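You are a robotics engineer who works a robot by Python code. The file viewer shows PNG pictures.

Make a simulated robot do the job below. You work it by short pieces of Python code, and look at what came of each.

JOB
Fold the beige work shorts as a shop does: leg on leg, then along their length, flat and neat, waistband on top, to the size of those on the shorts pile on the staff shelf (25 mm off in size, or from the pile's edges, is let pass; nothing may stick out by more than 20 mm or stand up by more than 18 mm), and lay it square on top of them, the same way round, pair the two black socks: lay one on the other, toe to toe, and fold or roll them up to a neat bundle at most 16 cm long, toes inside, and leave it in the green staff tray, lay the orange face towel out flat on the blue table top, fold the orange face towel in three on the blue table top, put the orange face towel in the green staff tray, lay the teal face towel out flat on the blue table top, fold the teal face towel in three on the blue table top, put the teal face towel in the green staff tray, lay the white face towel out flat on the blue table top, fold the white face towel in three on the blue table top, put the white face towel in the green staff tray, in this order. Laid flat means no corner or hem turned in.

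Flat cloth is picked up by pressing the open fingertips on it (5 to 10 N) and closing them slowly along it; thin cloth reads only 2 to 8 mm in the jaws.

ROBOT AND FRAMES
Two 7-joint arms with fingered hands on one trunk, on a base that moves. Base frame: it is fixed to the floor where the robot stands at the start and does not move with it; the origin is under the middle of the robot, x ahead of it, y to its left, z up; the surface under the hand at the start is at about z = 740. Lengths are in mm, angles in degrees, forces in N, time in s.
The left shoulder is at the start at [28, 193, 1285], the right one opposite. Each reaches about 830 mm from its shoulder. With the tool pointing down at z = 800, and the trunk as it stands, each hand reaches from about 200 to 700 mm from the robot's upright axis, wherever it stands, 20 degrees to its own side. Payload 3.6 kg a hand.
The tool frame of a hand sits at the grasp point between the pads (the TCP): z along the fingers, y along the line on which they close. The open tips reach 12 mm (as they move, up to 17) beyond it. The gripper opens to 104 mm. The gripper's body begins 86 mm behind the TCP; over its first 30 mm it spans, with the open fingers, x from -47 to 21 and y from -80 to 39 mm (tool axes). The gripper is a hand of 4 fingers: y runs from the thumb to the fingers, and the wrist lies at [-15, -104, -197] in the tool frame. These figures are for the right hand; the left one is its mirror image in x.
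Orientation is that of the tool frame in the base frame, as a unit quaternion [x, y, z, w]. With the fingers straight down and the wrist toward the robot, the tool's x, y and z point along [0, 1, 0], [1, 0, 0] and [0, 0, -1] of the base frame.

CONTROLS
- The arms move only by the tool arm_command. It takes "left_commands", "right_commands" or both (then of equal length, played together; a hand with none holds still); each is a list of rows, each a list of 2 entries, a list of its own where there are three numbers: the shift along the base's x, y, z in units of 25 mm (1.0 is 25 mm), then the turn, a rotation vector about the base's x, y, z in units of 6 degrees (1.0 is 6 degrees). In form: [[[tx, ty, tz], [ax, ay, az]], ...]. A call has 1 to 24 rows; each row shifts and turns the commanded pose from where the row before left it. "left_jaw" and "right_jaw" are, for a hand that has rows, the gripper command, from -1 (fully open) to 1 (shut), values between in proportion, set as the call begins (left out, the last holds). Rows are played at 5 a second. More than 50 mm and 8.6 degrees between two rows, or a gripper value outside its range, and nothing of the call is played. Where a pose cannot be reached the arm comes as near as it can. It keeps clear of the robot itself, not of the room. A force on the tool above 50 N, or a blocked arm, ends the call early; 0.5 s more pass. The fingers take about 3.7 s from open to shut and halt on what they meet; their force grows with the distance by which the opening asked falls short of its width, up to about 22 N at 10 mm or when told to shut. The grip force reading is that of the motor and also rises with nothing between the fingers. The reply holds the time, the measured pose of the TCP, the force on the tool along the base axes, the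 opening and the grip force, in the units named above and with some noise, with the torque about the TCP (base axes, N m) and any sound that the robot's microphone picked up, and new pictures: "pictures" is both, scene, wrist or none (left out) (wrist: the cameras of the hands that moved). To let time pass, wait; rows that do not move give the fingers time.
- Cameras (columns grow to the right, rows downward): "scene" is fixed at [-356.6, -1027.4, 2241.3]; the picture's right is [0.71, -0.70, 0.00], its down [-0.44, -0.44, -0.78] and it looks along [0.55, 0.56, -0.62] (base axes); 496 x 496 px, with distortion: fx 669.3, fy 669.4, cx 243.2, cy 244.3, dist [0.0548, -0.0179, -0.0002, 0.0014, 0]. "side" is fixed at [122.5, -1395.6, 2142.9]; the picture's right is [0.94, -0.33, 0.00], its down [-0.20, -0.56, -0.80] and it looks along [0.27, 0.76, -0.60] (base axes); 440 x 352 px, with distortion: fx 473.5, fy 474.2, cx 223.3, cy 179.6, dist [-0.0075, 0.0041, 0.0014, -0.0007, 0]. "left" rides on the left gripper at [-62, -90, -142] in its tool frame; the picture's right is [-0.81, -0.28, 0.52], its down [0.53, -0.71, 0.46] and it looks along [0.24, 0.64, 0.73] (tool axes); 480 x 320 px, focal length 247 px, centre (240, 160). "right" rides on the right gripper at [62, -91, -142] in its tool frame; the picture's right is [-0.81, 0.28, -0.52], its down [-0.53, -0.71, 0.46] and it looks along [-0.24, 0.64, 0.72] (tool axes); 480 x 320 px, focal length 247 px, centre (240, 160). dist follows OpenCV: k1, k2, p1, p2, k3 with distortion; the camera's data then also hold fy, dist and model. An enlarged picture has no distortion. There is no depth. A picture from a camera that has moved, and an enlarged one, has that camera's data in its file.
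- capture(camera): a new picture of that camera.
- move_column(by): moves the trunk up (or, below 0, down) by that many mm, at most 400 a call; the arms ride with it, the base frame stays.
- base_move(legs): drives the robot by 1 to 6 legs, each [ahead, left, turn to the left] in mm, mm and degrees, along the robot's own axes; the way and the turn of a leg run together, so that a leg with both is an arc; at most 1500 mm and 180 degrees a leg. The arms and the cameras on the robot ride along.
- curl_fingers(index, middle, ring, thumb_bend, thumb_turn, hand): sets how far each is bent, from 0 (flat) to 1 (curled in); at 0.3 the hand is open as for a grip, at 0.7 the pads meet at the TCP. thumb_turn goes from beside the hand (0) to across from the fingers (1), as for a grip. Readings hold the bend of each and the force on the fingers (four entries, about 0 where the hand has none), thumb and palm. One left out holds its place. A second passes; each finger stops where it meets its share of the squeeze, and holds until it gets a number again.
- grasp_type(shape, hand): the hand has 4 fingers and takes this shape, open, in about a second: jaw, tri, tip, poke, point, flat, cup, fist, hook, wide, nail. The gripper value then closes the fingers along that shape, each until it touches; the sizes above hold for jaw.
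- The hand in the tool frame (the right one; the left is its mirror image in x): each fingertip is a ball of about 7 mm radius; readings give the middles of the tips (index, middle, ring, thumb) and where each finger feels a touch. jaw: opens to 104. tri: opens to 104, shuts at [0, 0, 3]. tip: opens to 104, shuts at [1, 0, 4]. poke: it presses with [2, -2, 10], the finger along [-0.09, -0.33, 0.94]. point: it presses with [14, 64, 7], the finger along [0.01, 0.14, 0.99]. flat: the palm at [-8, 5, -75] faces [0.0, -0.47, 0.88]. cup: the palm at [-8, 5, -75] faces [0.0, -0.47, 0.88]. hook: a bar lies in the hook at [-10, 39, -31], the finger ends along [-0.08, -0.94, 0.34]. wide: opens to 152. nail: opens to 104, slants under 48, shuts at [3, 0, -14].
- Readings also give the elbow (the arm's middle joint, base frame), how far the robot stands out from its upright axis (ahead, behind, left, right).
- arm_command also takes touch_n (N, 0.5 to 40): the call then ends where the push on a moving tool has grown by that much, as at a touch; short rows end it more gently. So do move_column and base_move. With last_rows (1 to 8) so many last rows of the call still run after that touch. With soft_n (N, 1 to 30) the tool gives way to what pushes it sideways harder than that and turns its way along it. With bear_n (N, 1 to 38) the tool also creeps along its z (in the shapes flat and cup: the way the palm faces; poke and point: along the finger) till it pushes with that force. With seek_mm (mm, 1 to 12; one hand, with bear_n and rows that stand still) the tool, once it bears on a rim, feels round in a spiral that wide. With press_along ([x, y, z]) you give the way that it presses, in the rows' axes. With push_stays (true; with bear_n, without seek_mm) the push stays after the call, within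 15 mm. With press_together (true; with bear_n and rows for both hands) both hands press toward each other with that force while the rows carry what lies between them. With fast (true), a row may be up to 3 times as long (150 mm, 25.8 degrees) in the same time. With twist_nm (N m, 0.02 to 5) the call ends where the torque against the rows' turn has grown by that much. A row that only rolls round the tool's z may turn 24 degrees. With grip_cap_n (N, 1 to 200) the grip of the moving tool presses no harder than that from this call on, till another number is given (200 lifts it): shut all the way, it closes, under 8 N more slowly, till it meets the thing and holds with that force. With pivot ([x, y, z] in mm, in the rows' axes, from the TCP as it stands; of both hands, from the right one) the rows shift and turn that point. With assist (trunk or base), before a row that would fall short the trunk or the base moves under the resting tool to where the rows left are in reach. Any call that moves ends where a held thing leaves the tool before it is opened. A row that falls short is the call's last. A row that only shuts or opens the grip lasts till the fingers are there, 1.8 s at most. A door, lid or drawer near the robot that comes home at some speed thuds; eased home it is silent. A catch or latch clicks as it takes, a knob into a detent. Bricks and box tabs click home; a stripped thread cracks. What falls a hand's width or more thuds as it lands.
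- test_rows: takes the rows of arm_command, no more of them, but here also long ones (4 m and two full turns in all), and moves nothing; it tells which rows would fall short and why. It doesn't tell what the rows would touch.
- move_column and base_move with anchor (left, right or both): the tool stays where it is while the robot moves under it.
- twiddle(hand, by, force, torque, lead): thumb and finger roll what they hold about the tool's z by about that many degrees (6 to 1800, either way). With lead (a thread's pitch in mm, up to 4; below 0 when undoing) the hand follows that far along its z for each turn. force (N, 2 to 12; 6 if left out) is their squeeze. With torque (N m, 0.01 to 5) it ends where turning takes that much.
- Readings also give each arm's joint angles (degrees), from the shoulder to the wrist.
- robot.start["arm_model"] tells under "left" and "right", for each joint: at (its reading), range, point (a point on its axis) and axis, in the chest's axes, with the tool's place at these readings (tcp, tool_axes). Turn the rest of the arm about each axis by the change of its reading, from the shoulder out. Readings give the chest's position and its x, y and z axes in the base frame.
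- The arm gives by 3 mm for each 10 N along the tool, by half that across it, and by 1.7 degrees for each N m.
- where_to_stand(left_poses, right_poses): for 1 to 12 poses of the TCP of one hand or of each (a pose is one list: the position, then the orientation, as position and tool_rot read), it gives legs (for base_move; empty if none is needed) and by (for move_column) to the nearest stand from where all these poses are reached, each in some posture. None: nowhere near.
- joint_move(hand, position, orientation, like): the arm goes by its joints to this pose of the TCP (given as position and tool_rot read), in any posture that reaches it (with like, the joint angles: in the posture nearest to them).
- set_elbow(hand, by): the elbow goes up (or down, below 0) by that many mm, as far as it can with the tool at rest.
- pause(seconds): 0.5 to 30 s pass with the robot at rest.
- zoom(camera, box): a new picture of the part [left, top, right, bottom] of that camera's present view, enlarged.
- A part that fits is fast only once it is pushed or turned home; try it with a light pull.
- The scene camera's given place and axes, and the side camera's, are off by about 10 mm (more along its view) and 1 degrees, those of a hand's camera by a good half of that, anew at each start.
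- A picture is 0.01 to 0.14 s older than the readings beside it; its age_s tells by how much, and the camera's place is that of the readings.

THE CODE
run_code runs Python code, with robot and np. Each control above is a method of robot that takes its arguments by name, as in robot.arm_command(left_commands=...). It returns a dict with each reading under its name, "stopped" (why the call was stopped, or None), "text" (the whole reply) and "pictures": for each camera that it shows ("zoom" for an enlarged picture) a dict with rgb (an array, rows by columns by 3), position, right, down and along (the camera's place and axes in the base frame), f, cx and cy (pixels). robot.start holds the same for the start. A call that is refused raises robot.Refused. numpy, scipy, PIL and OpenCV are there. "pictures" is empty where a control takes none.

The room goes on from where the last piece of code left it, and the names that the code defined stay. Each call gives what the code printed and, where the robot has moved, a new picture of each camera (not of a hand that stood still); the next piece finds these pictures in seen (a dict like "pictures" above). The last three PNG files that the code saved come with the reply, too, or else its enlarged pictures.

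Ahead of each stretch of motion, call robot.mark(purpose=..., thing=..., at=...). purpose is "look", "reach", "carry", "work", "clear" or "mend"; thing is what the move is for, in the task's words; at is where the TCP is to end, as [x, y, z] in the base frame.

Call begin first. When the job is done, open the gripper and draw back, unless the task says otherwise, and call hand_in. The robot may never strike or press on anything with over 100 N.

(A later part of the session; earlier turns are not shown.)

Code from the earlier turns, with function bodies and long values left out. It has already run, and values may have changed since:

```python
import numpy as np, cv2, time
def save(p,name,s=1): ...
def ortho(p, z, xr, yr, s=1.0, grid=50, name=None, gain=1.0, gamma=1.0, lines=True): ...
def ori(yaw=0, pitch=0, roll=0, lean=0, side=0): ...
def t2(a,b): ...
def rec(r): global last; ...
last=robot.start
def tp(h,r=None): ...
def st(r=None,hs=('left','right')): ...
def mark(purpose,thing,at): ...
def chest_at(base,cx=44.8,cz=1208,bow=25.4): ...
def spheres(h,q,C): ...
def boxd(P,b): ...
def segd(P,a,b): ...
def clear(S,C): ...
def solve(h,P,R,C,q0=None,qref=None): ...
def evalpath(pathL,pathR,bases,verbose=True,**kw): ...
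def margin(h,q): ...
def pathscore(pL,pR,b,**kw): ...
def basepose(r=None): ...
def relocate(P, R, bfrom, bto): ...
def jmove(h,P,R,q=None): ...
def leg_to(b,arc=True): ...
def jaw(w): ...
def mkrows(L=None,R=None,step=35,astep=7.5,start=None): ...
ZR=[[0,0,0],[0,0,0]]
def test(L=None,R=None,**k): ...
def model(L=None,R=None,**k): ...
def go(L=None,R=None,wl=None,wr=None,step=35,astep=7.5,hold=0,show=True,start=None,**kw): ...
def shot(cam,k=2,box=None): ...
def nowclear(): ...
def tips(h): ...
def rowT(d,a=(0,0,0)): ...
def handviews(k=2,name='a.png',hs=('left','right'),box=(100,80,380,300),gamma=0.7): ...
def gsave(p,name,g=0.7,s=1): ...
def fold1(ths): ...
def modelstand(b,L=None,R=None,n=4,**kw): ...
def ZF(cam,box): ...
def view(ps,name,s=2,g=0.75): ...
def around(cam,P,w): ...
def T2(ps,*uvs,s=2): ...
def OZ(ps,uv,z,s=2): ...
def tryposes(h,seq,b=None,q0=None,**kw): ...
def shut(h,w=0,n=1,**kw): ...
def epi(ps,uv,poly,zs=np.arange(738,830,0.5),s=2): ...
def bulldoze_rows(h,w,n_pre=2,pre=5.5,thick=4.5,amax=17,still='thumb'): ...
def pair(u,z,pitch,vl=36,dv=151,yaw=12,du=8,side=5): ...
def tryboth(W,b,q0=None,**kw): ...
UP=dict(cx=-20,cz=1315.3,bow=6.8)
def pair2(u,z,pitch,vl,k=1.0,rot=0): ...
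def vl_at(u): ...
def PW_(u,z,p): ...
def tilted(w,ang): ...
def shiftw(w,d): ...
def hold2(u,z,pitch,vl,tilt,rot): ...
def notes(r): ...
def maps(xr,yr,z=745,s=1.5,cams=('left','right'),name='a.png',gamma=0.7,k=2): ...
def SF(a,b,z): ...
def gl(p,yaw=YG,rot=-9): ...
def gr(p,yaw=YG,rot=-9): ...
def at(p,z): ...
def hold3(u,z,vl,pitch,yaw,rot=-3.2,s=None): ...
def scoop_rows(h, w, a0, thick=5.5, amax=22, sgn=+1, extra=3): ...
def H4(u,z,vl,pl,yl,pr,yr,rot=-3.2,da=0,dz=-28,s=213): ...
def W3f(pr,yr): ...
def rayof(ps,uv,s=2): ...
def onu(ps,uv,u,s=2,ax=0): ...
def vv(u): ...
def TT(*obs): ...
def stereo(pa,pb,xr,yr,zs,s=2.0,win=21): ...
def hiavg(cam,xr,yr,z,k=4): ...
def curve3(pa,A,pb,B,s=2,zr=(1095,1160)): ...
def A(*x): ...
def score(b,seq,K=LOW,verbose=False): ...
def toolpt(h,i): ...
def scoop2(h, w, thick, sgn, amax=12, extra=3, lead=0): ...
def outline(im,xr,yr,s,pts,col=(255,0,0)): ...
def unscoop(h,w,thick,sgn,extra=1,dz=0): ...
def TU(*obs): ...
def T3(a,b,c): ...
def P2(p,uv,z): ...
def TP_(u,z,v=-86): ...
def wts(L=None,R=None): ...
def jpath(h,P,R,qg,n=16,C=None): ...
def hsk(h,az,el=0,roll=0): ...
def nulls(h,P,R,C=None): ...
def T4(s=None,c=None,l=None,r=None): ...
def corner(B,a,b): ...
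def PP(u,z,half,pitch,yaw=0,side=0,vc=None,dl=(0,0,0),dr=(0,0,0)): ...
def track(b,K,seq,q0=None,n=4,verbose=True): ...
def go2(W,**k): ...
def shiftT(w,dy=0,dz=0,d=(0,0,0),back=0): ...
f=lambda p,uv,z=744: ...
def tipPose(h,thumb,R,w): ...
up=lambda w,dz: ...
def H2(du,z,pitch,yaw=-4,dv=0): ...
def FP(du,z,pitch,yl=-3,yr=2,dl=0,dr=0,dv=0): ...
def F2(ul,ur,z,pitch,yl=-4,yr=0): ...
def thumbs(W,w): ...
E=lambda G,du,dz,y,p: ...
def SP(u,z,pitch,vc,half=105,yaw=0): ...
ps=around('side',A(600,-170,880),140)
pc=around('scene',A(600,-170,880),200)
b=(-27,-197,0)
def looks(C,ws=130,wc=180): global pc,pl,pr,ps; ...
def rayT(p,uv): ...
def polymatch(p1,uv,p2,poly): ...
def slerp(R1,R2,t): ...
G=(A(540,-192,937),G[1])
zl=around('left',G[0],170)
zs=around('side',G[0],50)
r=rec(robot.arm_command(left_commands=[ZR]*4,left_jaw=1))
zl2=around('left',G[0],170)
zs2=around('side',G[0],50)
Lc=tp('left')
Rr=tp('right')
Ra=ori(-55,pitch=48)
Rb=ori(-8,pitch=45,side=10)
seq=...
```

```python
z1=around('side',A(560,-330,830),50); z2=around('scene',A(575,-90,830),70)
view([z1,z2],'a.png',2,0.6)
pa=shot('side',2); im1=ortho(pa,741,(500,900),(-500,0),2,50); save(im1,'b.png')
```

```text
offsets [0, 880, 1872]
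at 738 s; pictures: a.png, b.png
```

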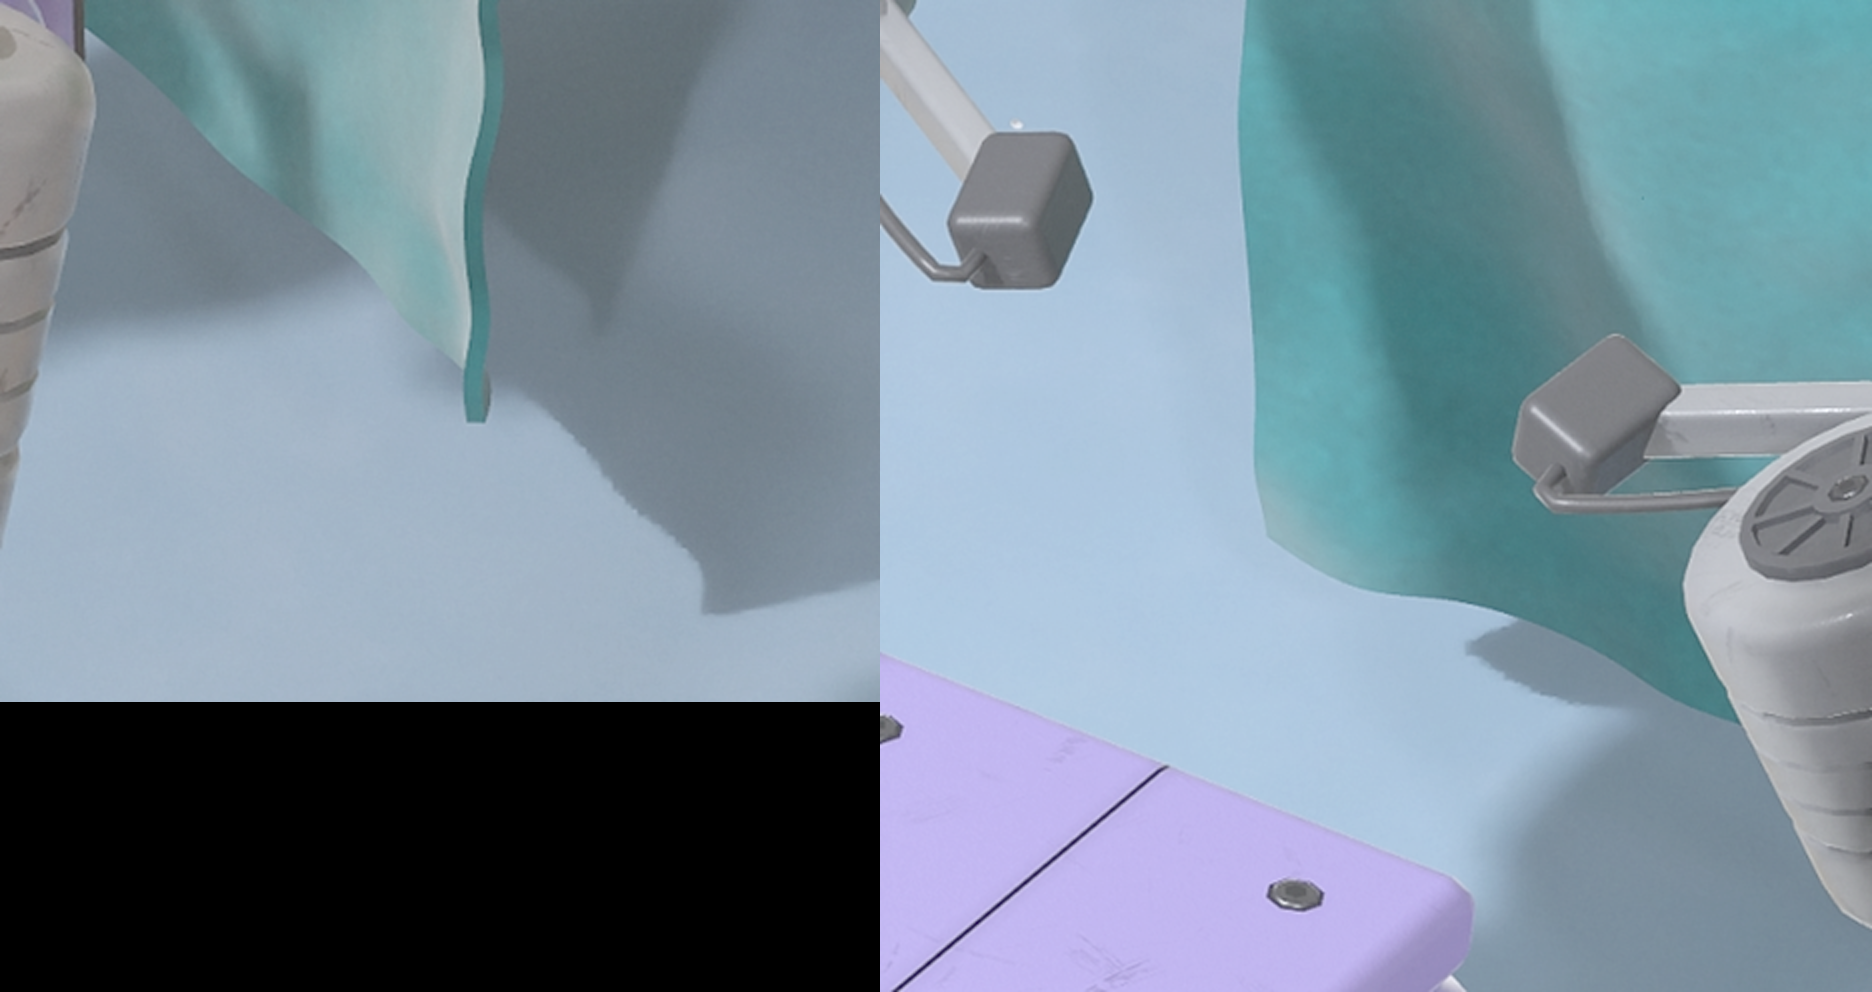

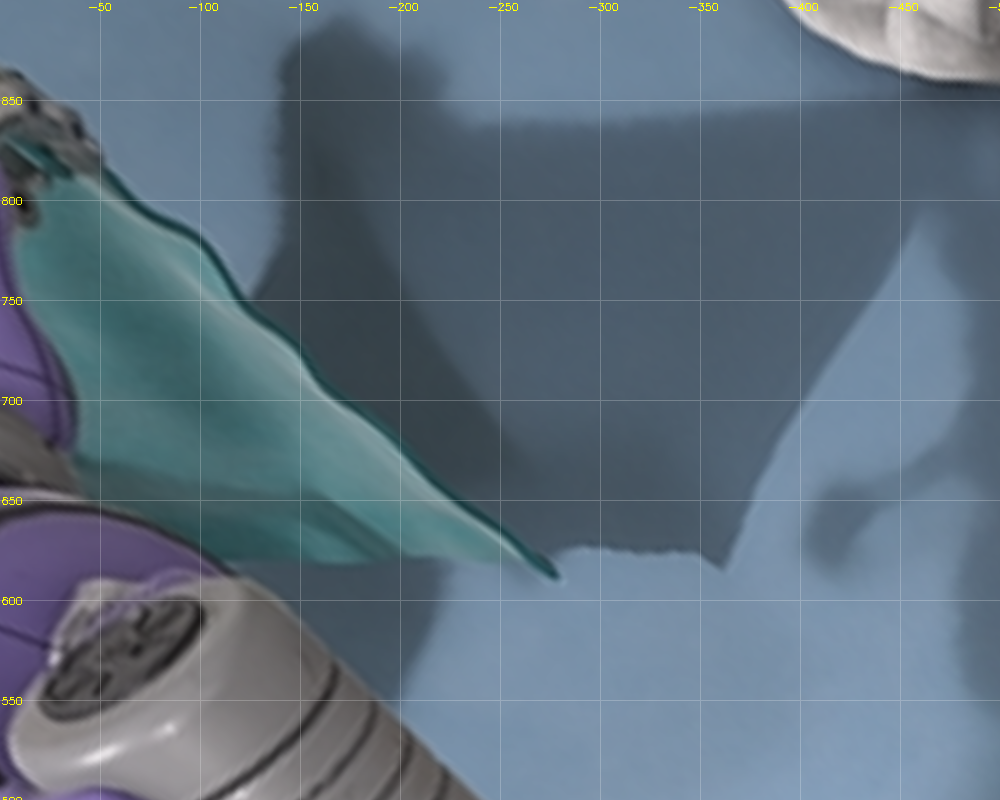

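```python
mark('work','teal face towel',A(672,-80,1024))
go2([PP(580,1130,123,52,0,10,dr=(0,0,-6))],step=25,show=False)
r=rec(robot.base_move(legs=[leg_to([55,-202,0])])); print(notes(r))
r=rec(robot.move_column(by=-104)); print(notes(r)); st()
b=(55,-202,0); VC=-204
LAY=[PP(672,1020,123,52,0,10,dr=(0,0,-6)),PP(668,1008,123,52,0,10,dr=(0,0,-6)),PP(640,988,123,49,-2,10,dr=(2,0,-6)),PP(560,906,123,41,-10,9,dr=(4,0,-4)),PP(476,822,123,37,-18,7,dr=(6,0,-2))]
FIN=[PP(445,785,123,36,-22,7,dr=(8,0,0)),PP(428,764,123,34,-24,7,dr=(8,0,0))]
t=test([w[0] for w in LAY+FIN],[w[1] for w in LAY+FIN])
looks(A(660,-200,880),150,200)
```

```text
[]
[]
t 743.5 stopped None | base [  58.9 -207.2] 0.1 chest [ 101.9 -207.  1208.9] bow 25.3 [-432.0, 104.0]
  left [ 663.6  -86.9 1027.6] y [0.62, 0.13, 0.78] z [0.79, -0.11, -0.61] F [ 1.6 -1.2  0.4] w 0.0 gf 21.9 ff [0.1, 0.1, 0.0, 0.0, 0.0, 0.0] 
     el [206.8 -35.  900. ] q [36.2, -3.0, -7.6, 119.1, -11.4, -41.8, 17.1]
  right [ 661.8 -331.2 1022.3] y [0.62, -0.14, 0.78] z [0.79, 0.1, -0.61] F [1.4 3.2 1.2] w 0.0 gf 22.4 ff [0.0, 0.1, 0.0, 0.1, 0.0, 0.0] 
     el [ 252.8 -544.7  956. ] q [49.0, 30.8, -36.2, 119.0, -26.6, -54.9, 67.7]
test 11 every row is in reach
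left fingertips at the last pose, as now bent (base frame): [[437.0, 41.0, 762.0], [435.0, 60.0, 759.0], [435.0, 75.0, 759.0], [428.0, 48.0, 754.0]]
right fingertips at the last pose, as now bent (base frame): [[512.0, -176.0, 761.0], [525.0, -190.0, 759.0], [530.0, -206.0, 759.0], [510.0, -189.0, 755.0]]
offsets [0, 880, 1872]
offsets [0, 960, 1920]
at 746 s; pictures: scene, right, left, side, b.png, a.png
```

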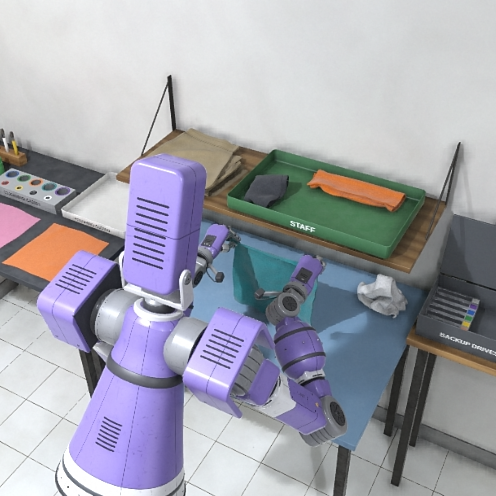

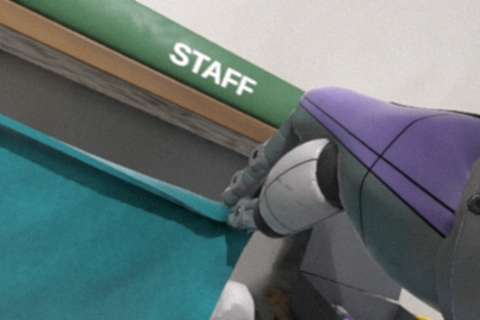

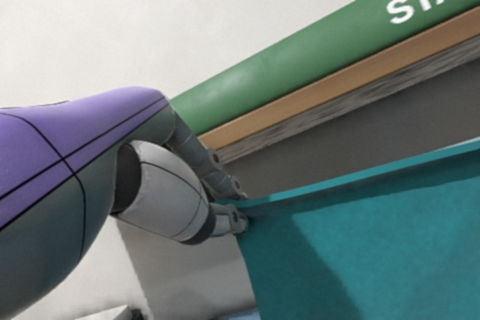

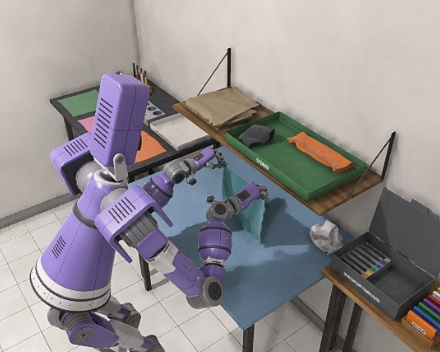

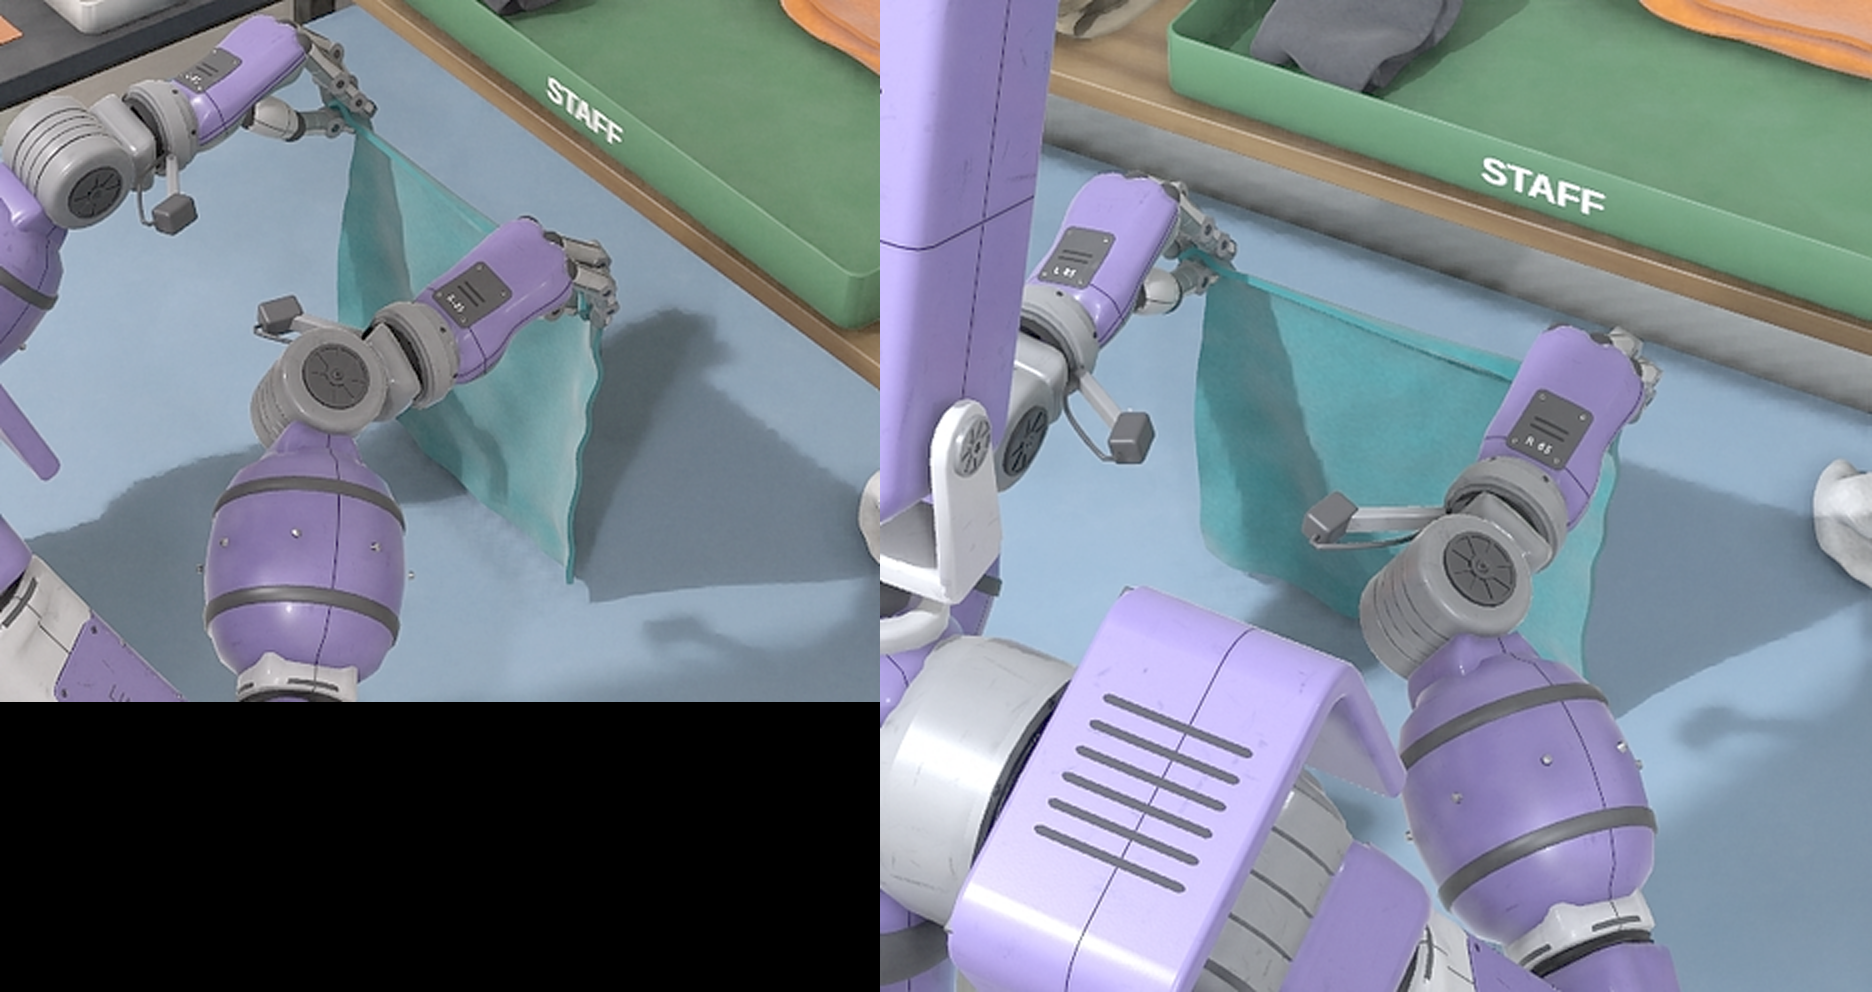

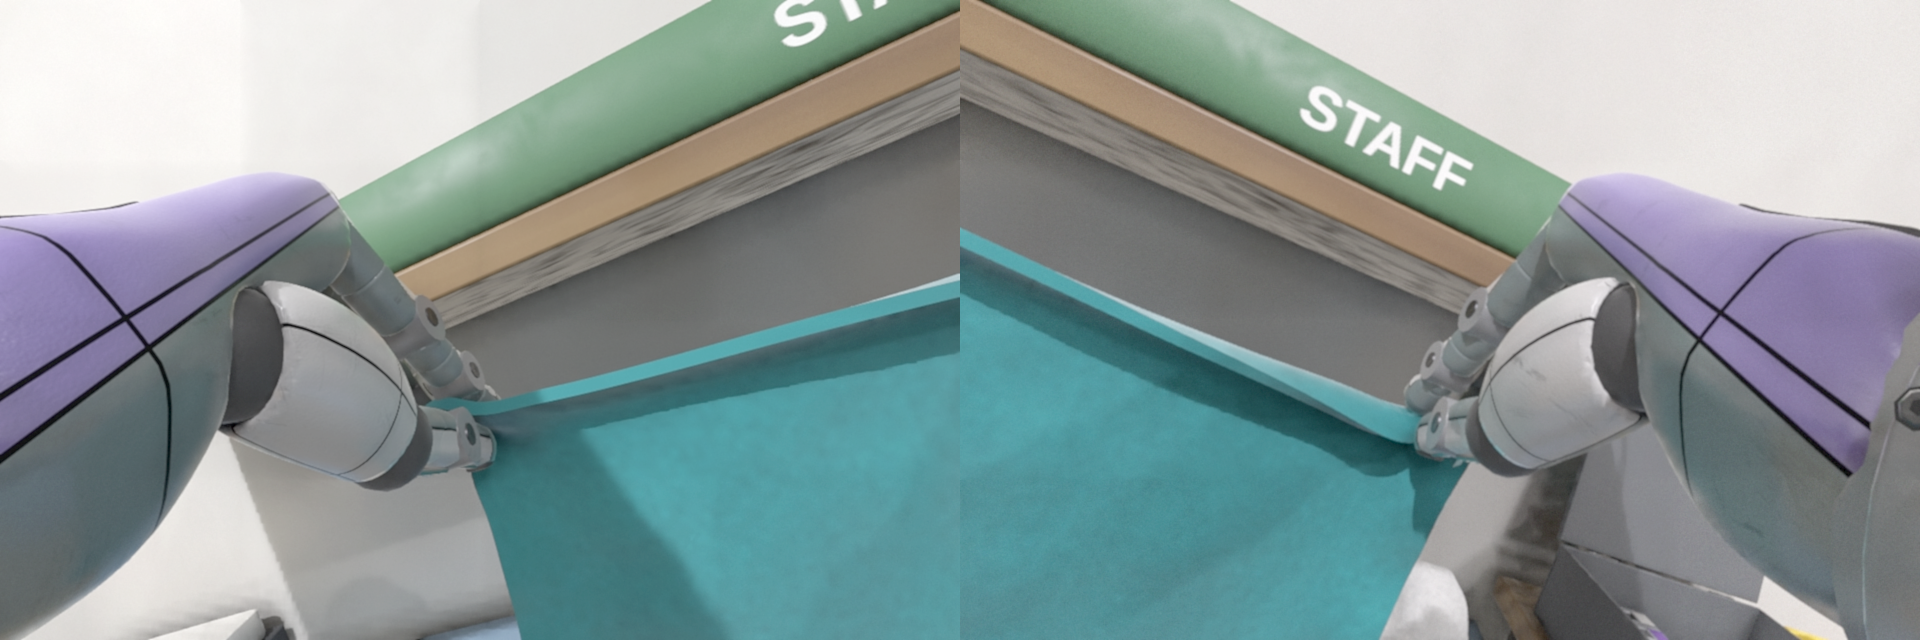

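```python
VC=-208
LAY=[PP(678,1020,123,52,0,10,dr=(0,0,-6)),PP(668,1005,123,52,0,10,dr=(0,0,-6)),PP(636,986,123,49,-2,10,dr=(2,0,-6)),PP(560,912,123,41,-10,9,dr=(4,0,-4))]
mark('work','teal face towel',A(428,-85,764))
go2(LAY[:1],step=12,show=False)
go2(LAY[1:],step=18)
looks(A(620,-210,780),120,170)
```

```text
t 749.4 stopped None | base [  58.9 -207.2] 0.1 chest [ 101.7 -207.2 1209.4] bow 25.3 [-432.0, 104.0]
  left [560.2 -85.1 912.7] y [0.74, -0.03, 0.67] z [0.65, -0.22, -0.72] F [ 1.6 -1.6  0.6] w 0.0 gf 22.4 ff [0.0, 0.0, 0.1, 0.1, 0.0, 0.1] 
     el [103.  94. 907.] q [16.6, 21.7, -15.5, 126.6, -7.9, -34.1, 34.4]
  right [ 563.5 -331.2  908.4] y [0.74, 0.02, 0.67] z [0.65, 0.23, -0.73] F [1.3 3.4 1.1] w 0.0 gf 22.5 ff [0.0, 0.0, 0.0, 0.0, 0.0, 0.1] 
     el [ 160.  -602.1  964. ] q [29.3, 43.4, -36.7, 125.4, -28.7, -41.5, 75.4]
offsets [0, 880, 1872]
offsets [0, 960, 1920]
at 750 s; pictures: scene, right, left, side, b.png, a.png
```

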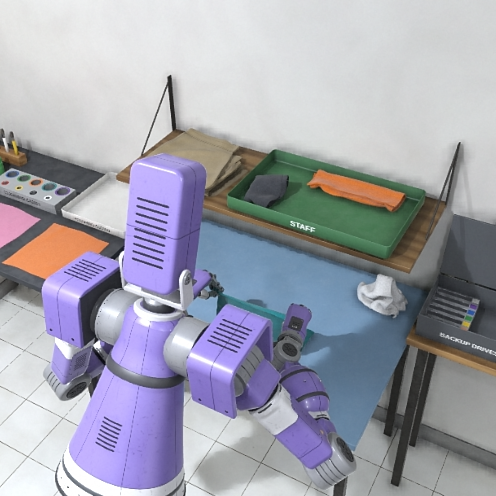

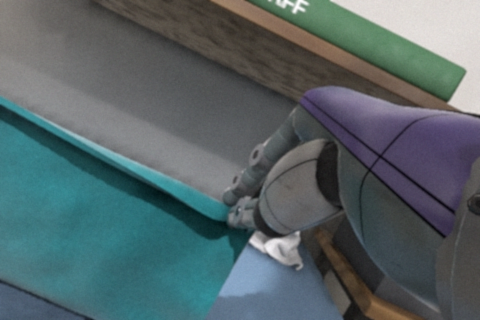

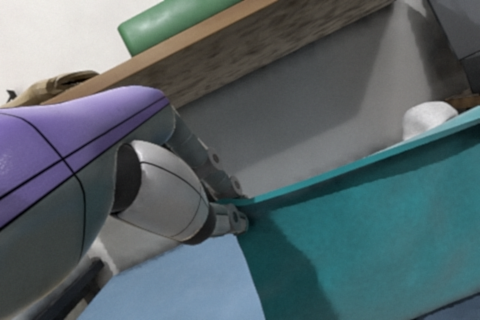

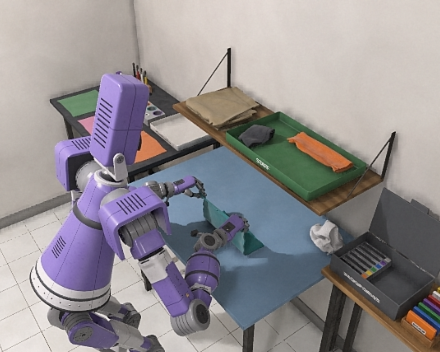

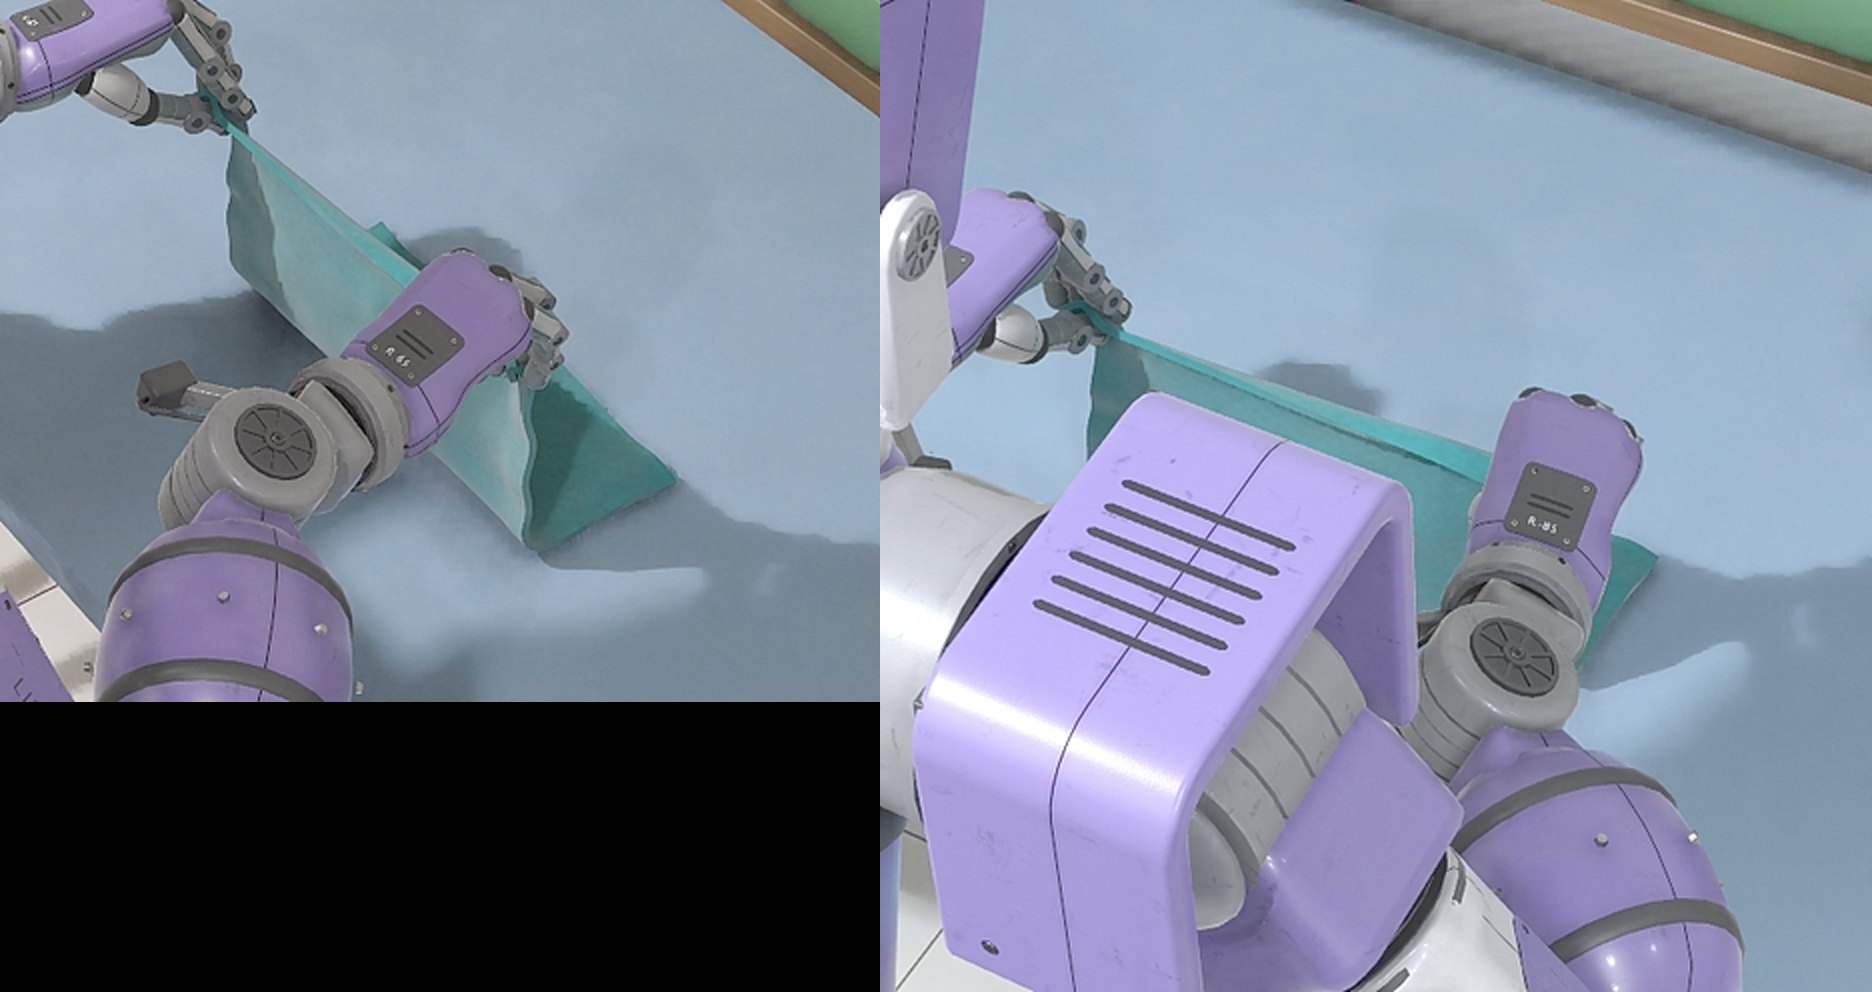

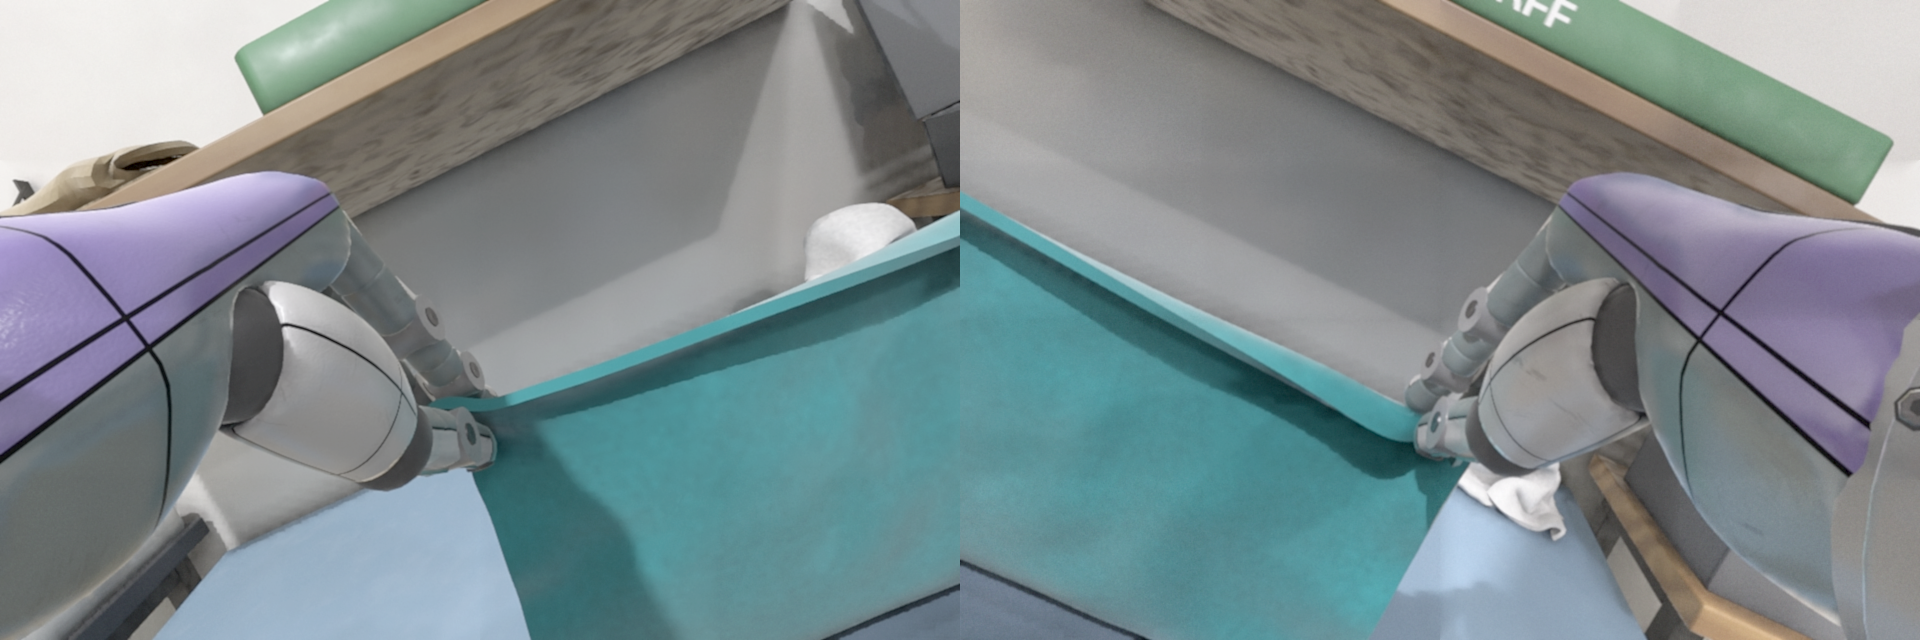

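```python
print(P2(ps,(677,480),744),P2(ps,(382,222),744),P2(ps,(535,552),742),P2(pc,(1658-880,555),744))
z1=around('side',P2(ps,(677,480),744),36); z2=around('scene',P2(ps,(677,480),744),50)
view([z1,z2],'a.png',2,0.6)
```

```text
[ 685. -343.  744.] [685. -63. 744.] [ 586. -337.  742.] [ 684. -342.  744.]
offsets [0, 880, 1872]
at 750 s; pictures: a.png
```

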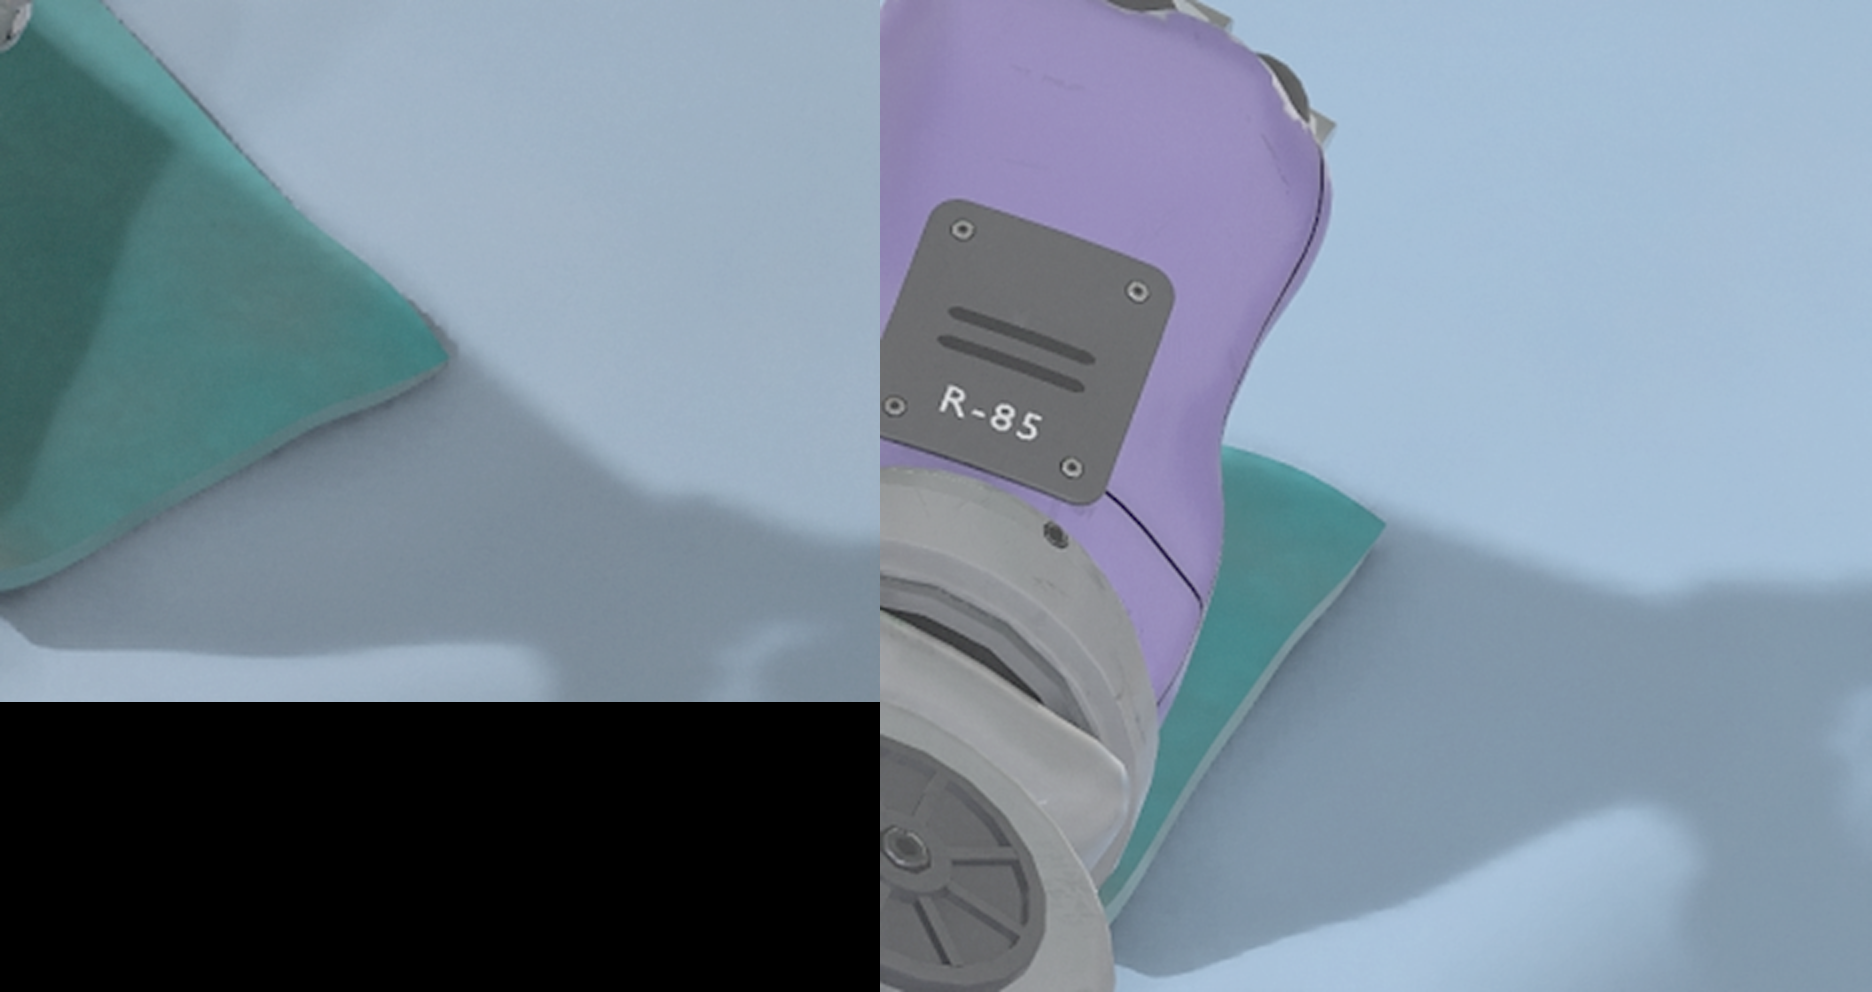

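```python
VC=-205
FIN=[PP(480,830,123,37,-18,7,dr=(5,0,-2)),PP(446,790,123,34,-22,7,dr=(6,0,0)),PP(427,765,123,30,-22,6,dr=(6,0,2))]
t=test([w[0] for w in FIN],[w[1] for w in FIN])
go2(FIN,step=18)
looks(A(540,-210,760),130,170)
```

```text
test 6 every row is in reach
left fingertips at the last pose, as now bent (base frame): [[437.0, 40.0, 762.0], [435.0, 60.0, 760.0], [434.0, 75.0, 761.0], [427.0, 48.0, 756.0]]
right fingertips at the last pose, as now bent (base frame): [[510.0, -178.0, 765.0], [523.0, -192.0, 763.0], [527.0, -208.0, 763.0], [508.0, -191.0, 759.0]]
t 752.7 stopped None | base [  58.9 -207.2] 0.1 chest [ 101.8 -207.2 1209.1] bow 25.3 [-432.0, 104.0]
  left [427.4 -81.7 764.8] y [0.81, -0.27, 0.53] z [0.46, -0.28, -0.84] F [ 1.5 -3.3  0.7] w 0.0 gf 22.0 ff [0.1, 0.0, 0.0, 0.0, 0.0, 0.1] 
     el [ 11.9 144.9 954. ] q [-4.2, 32.4, -17.8, 119.0, -7.3, -11.7, 32.2]
  right [ 432.8 -328.3  765.9] y [0.8, 0.27, 0.53] z [0.46, 0.28, -0.84] F [0.8 4.  0.5] w 0.0 gf 22.5 ff [0.0, 0.0, 0.0, 0.1, 0.1, 0.0] 
     el [  65.3 -610.8  975. ] q [5.6, 45.5, -34.1, 118.6, -49.1, -20.6, 84.0]
offsets [0, 880, 1872]
offsets [0, 960, 1920]
at 753 s; pictures: scene, right, left, side, b.png, a.png
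```

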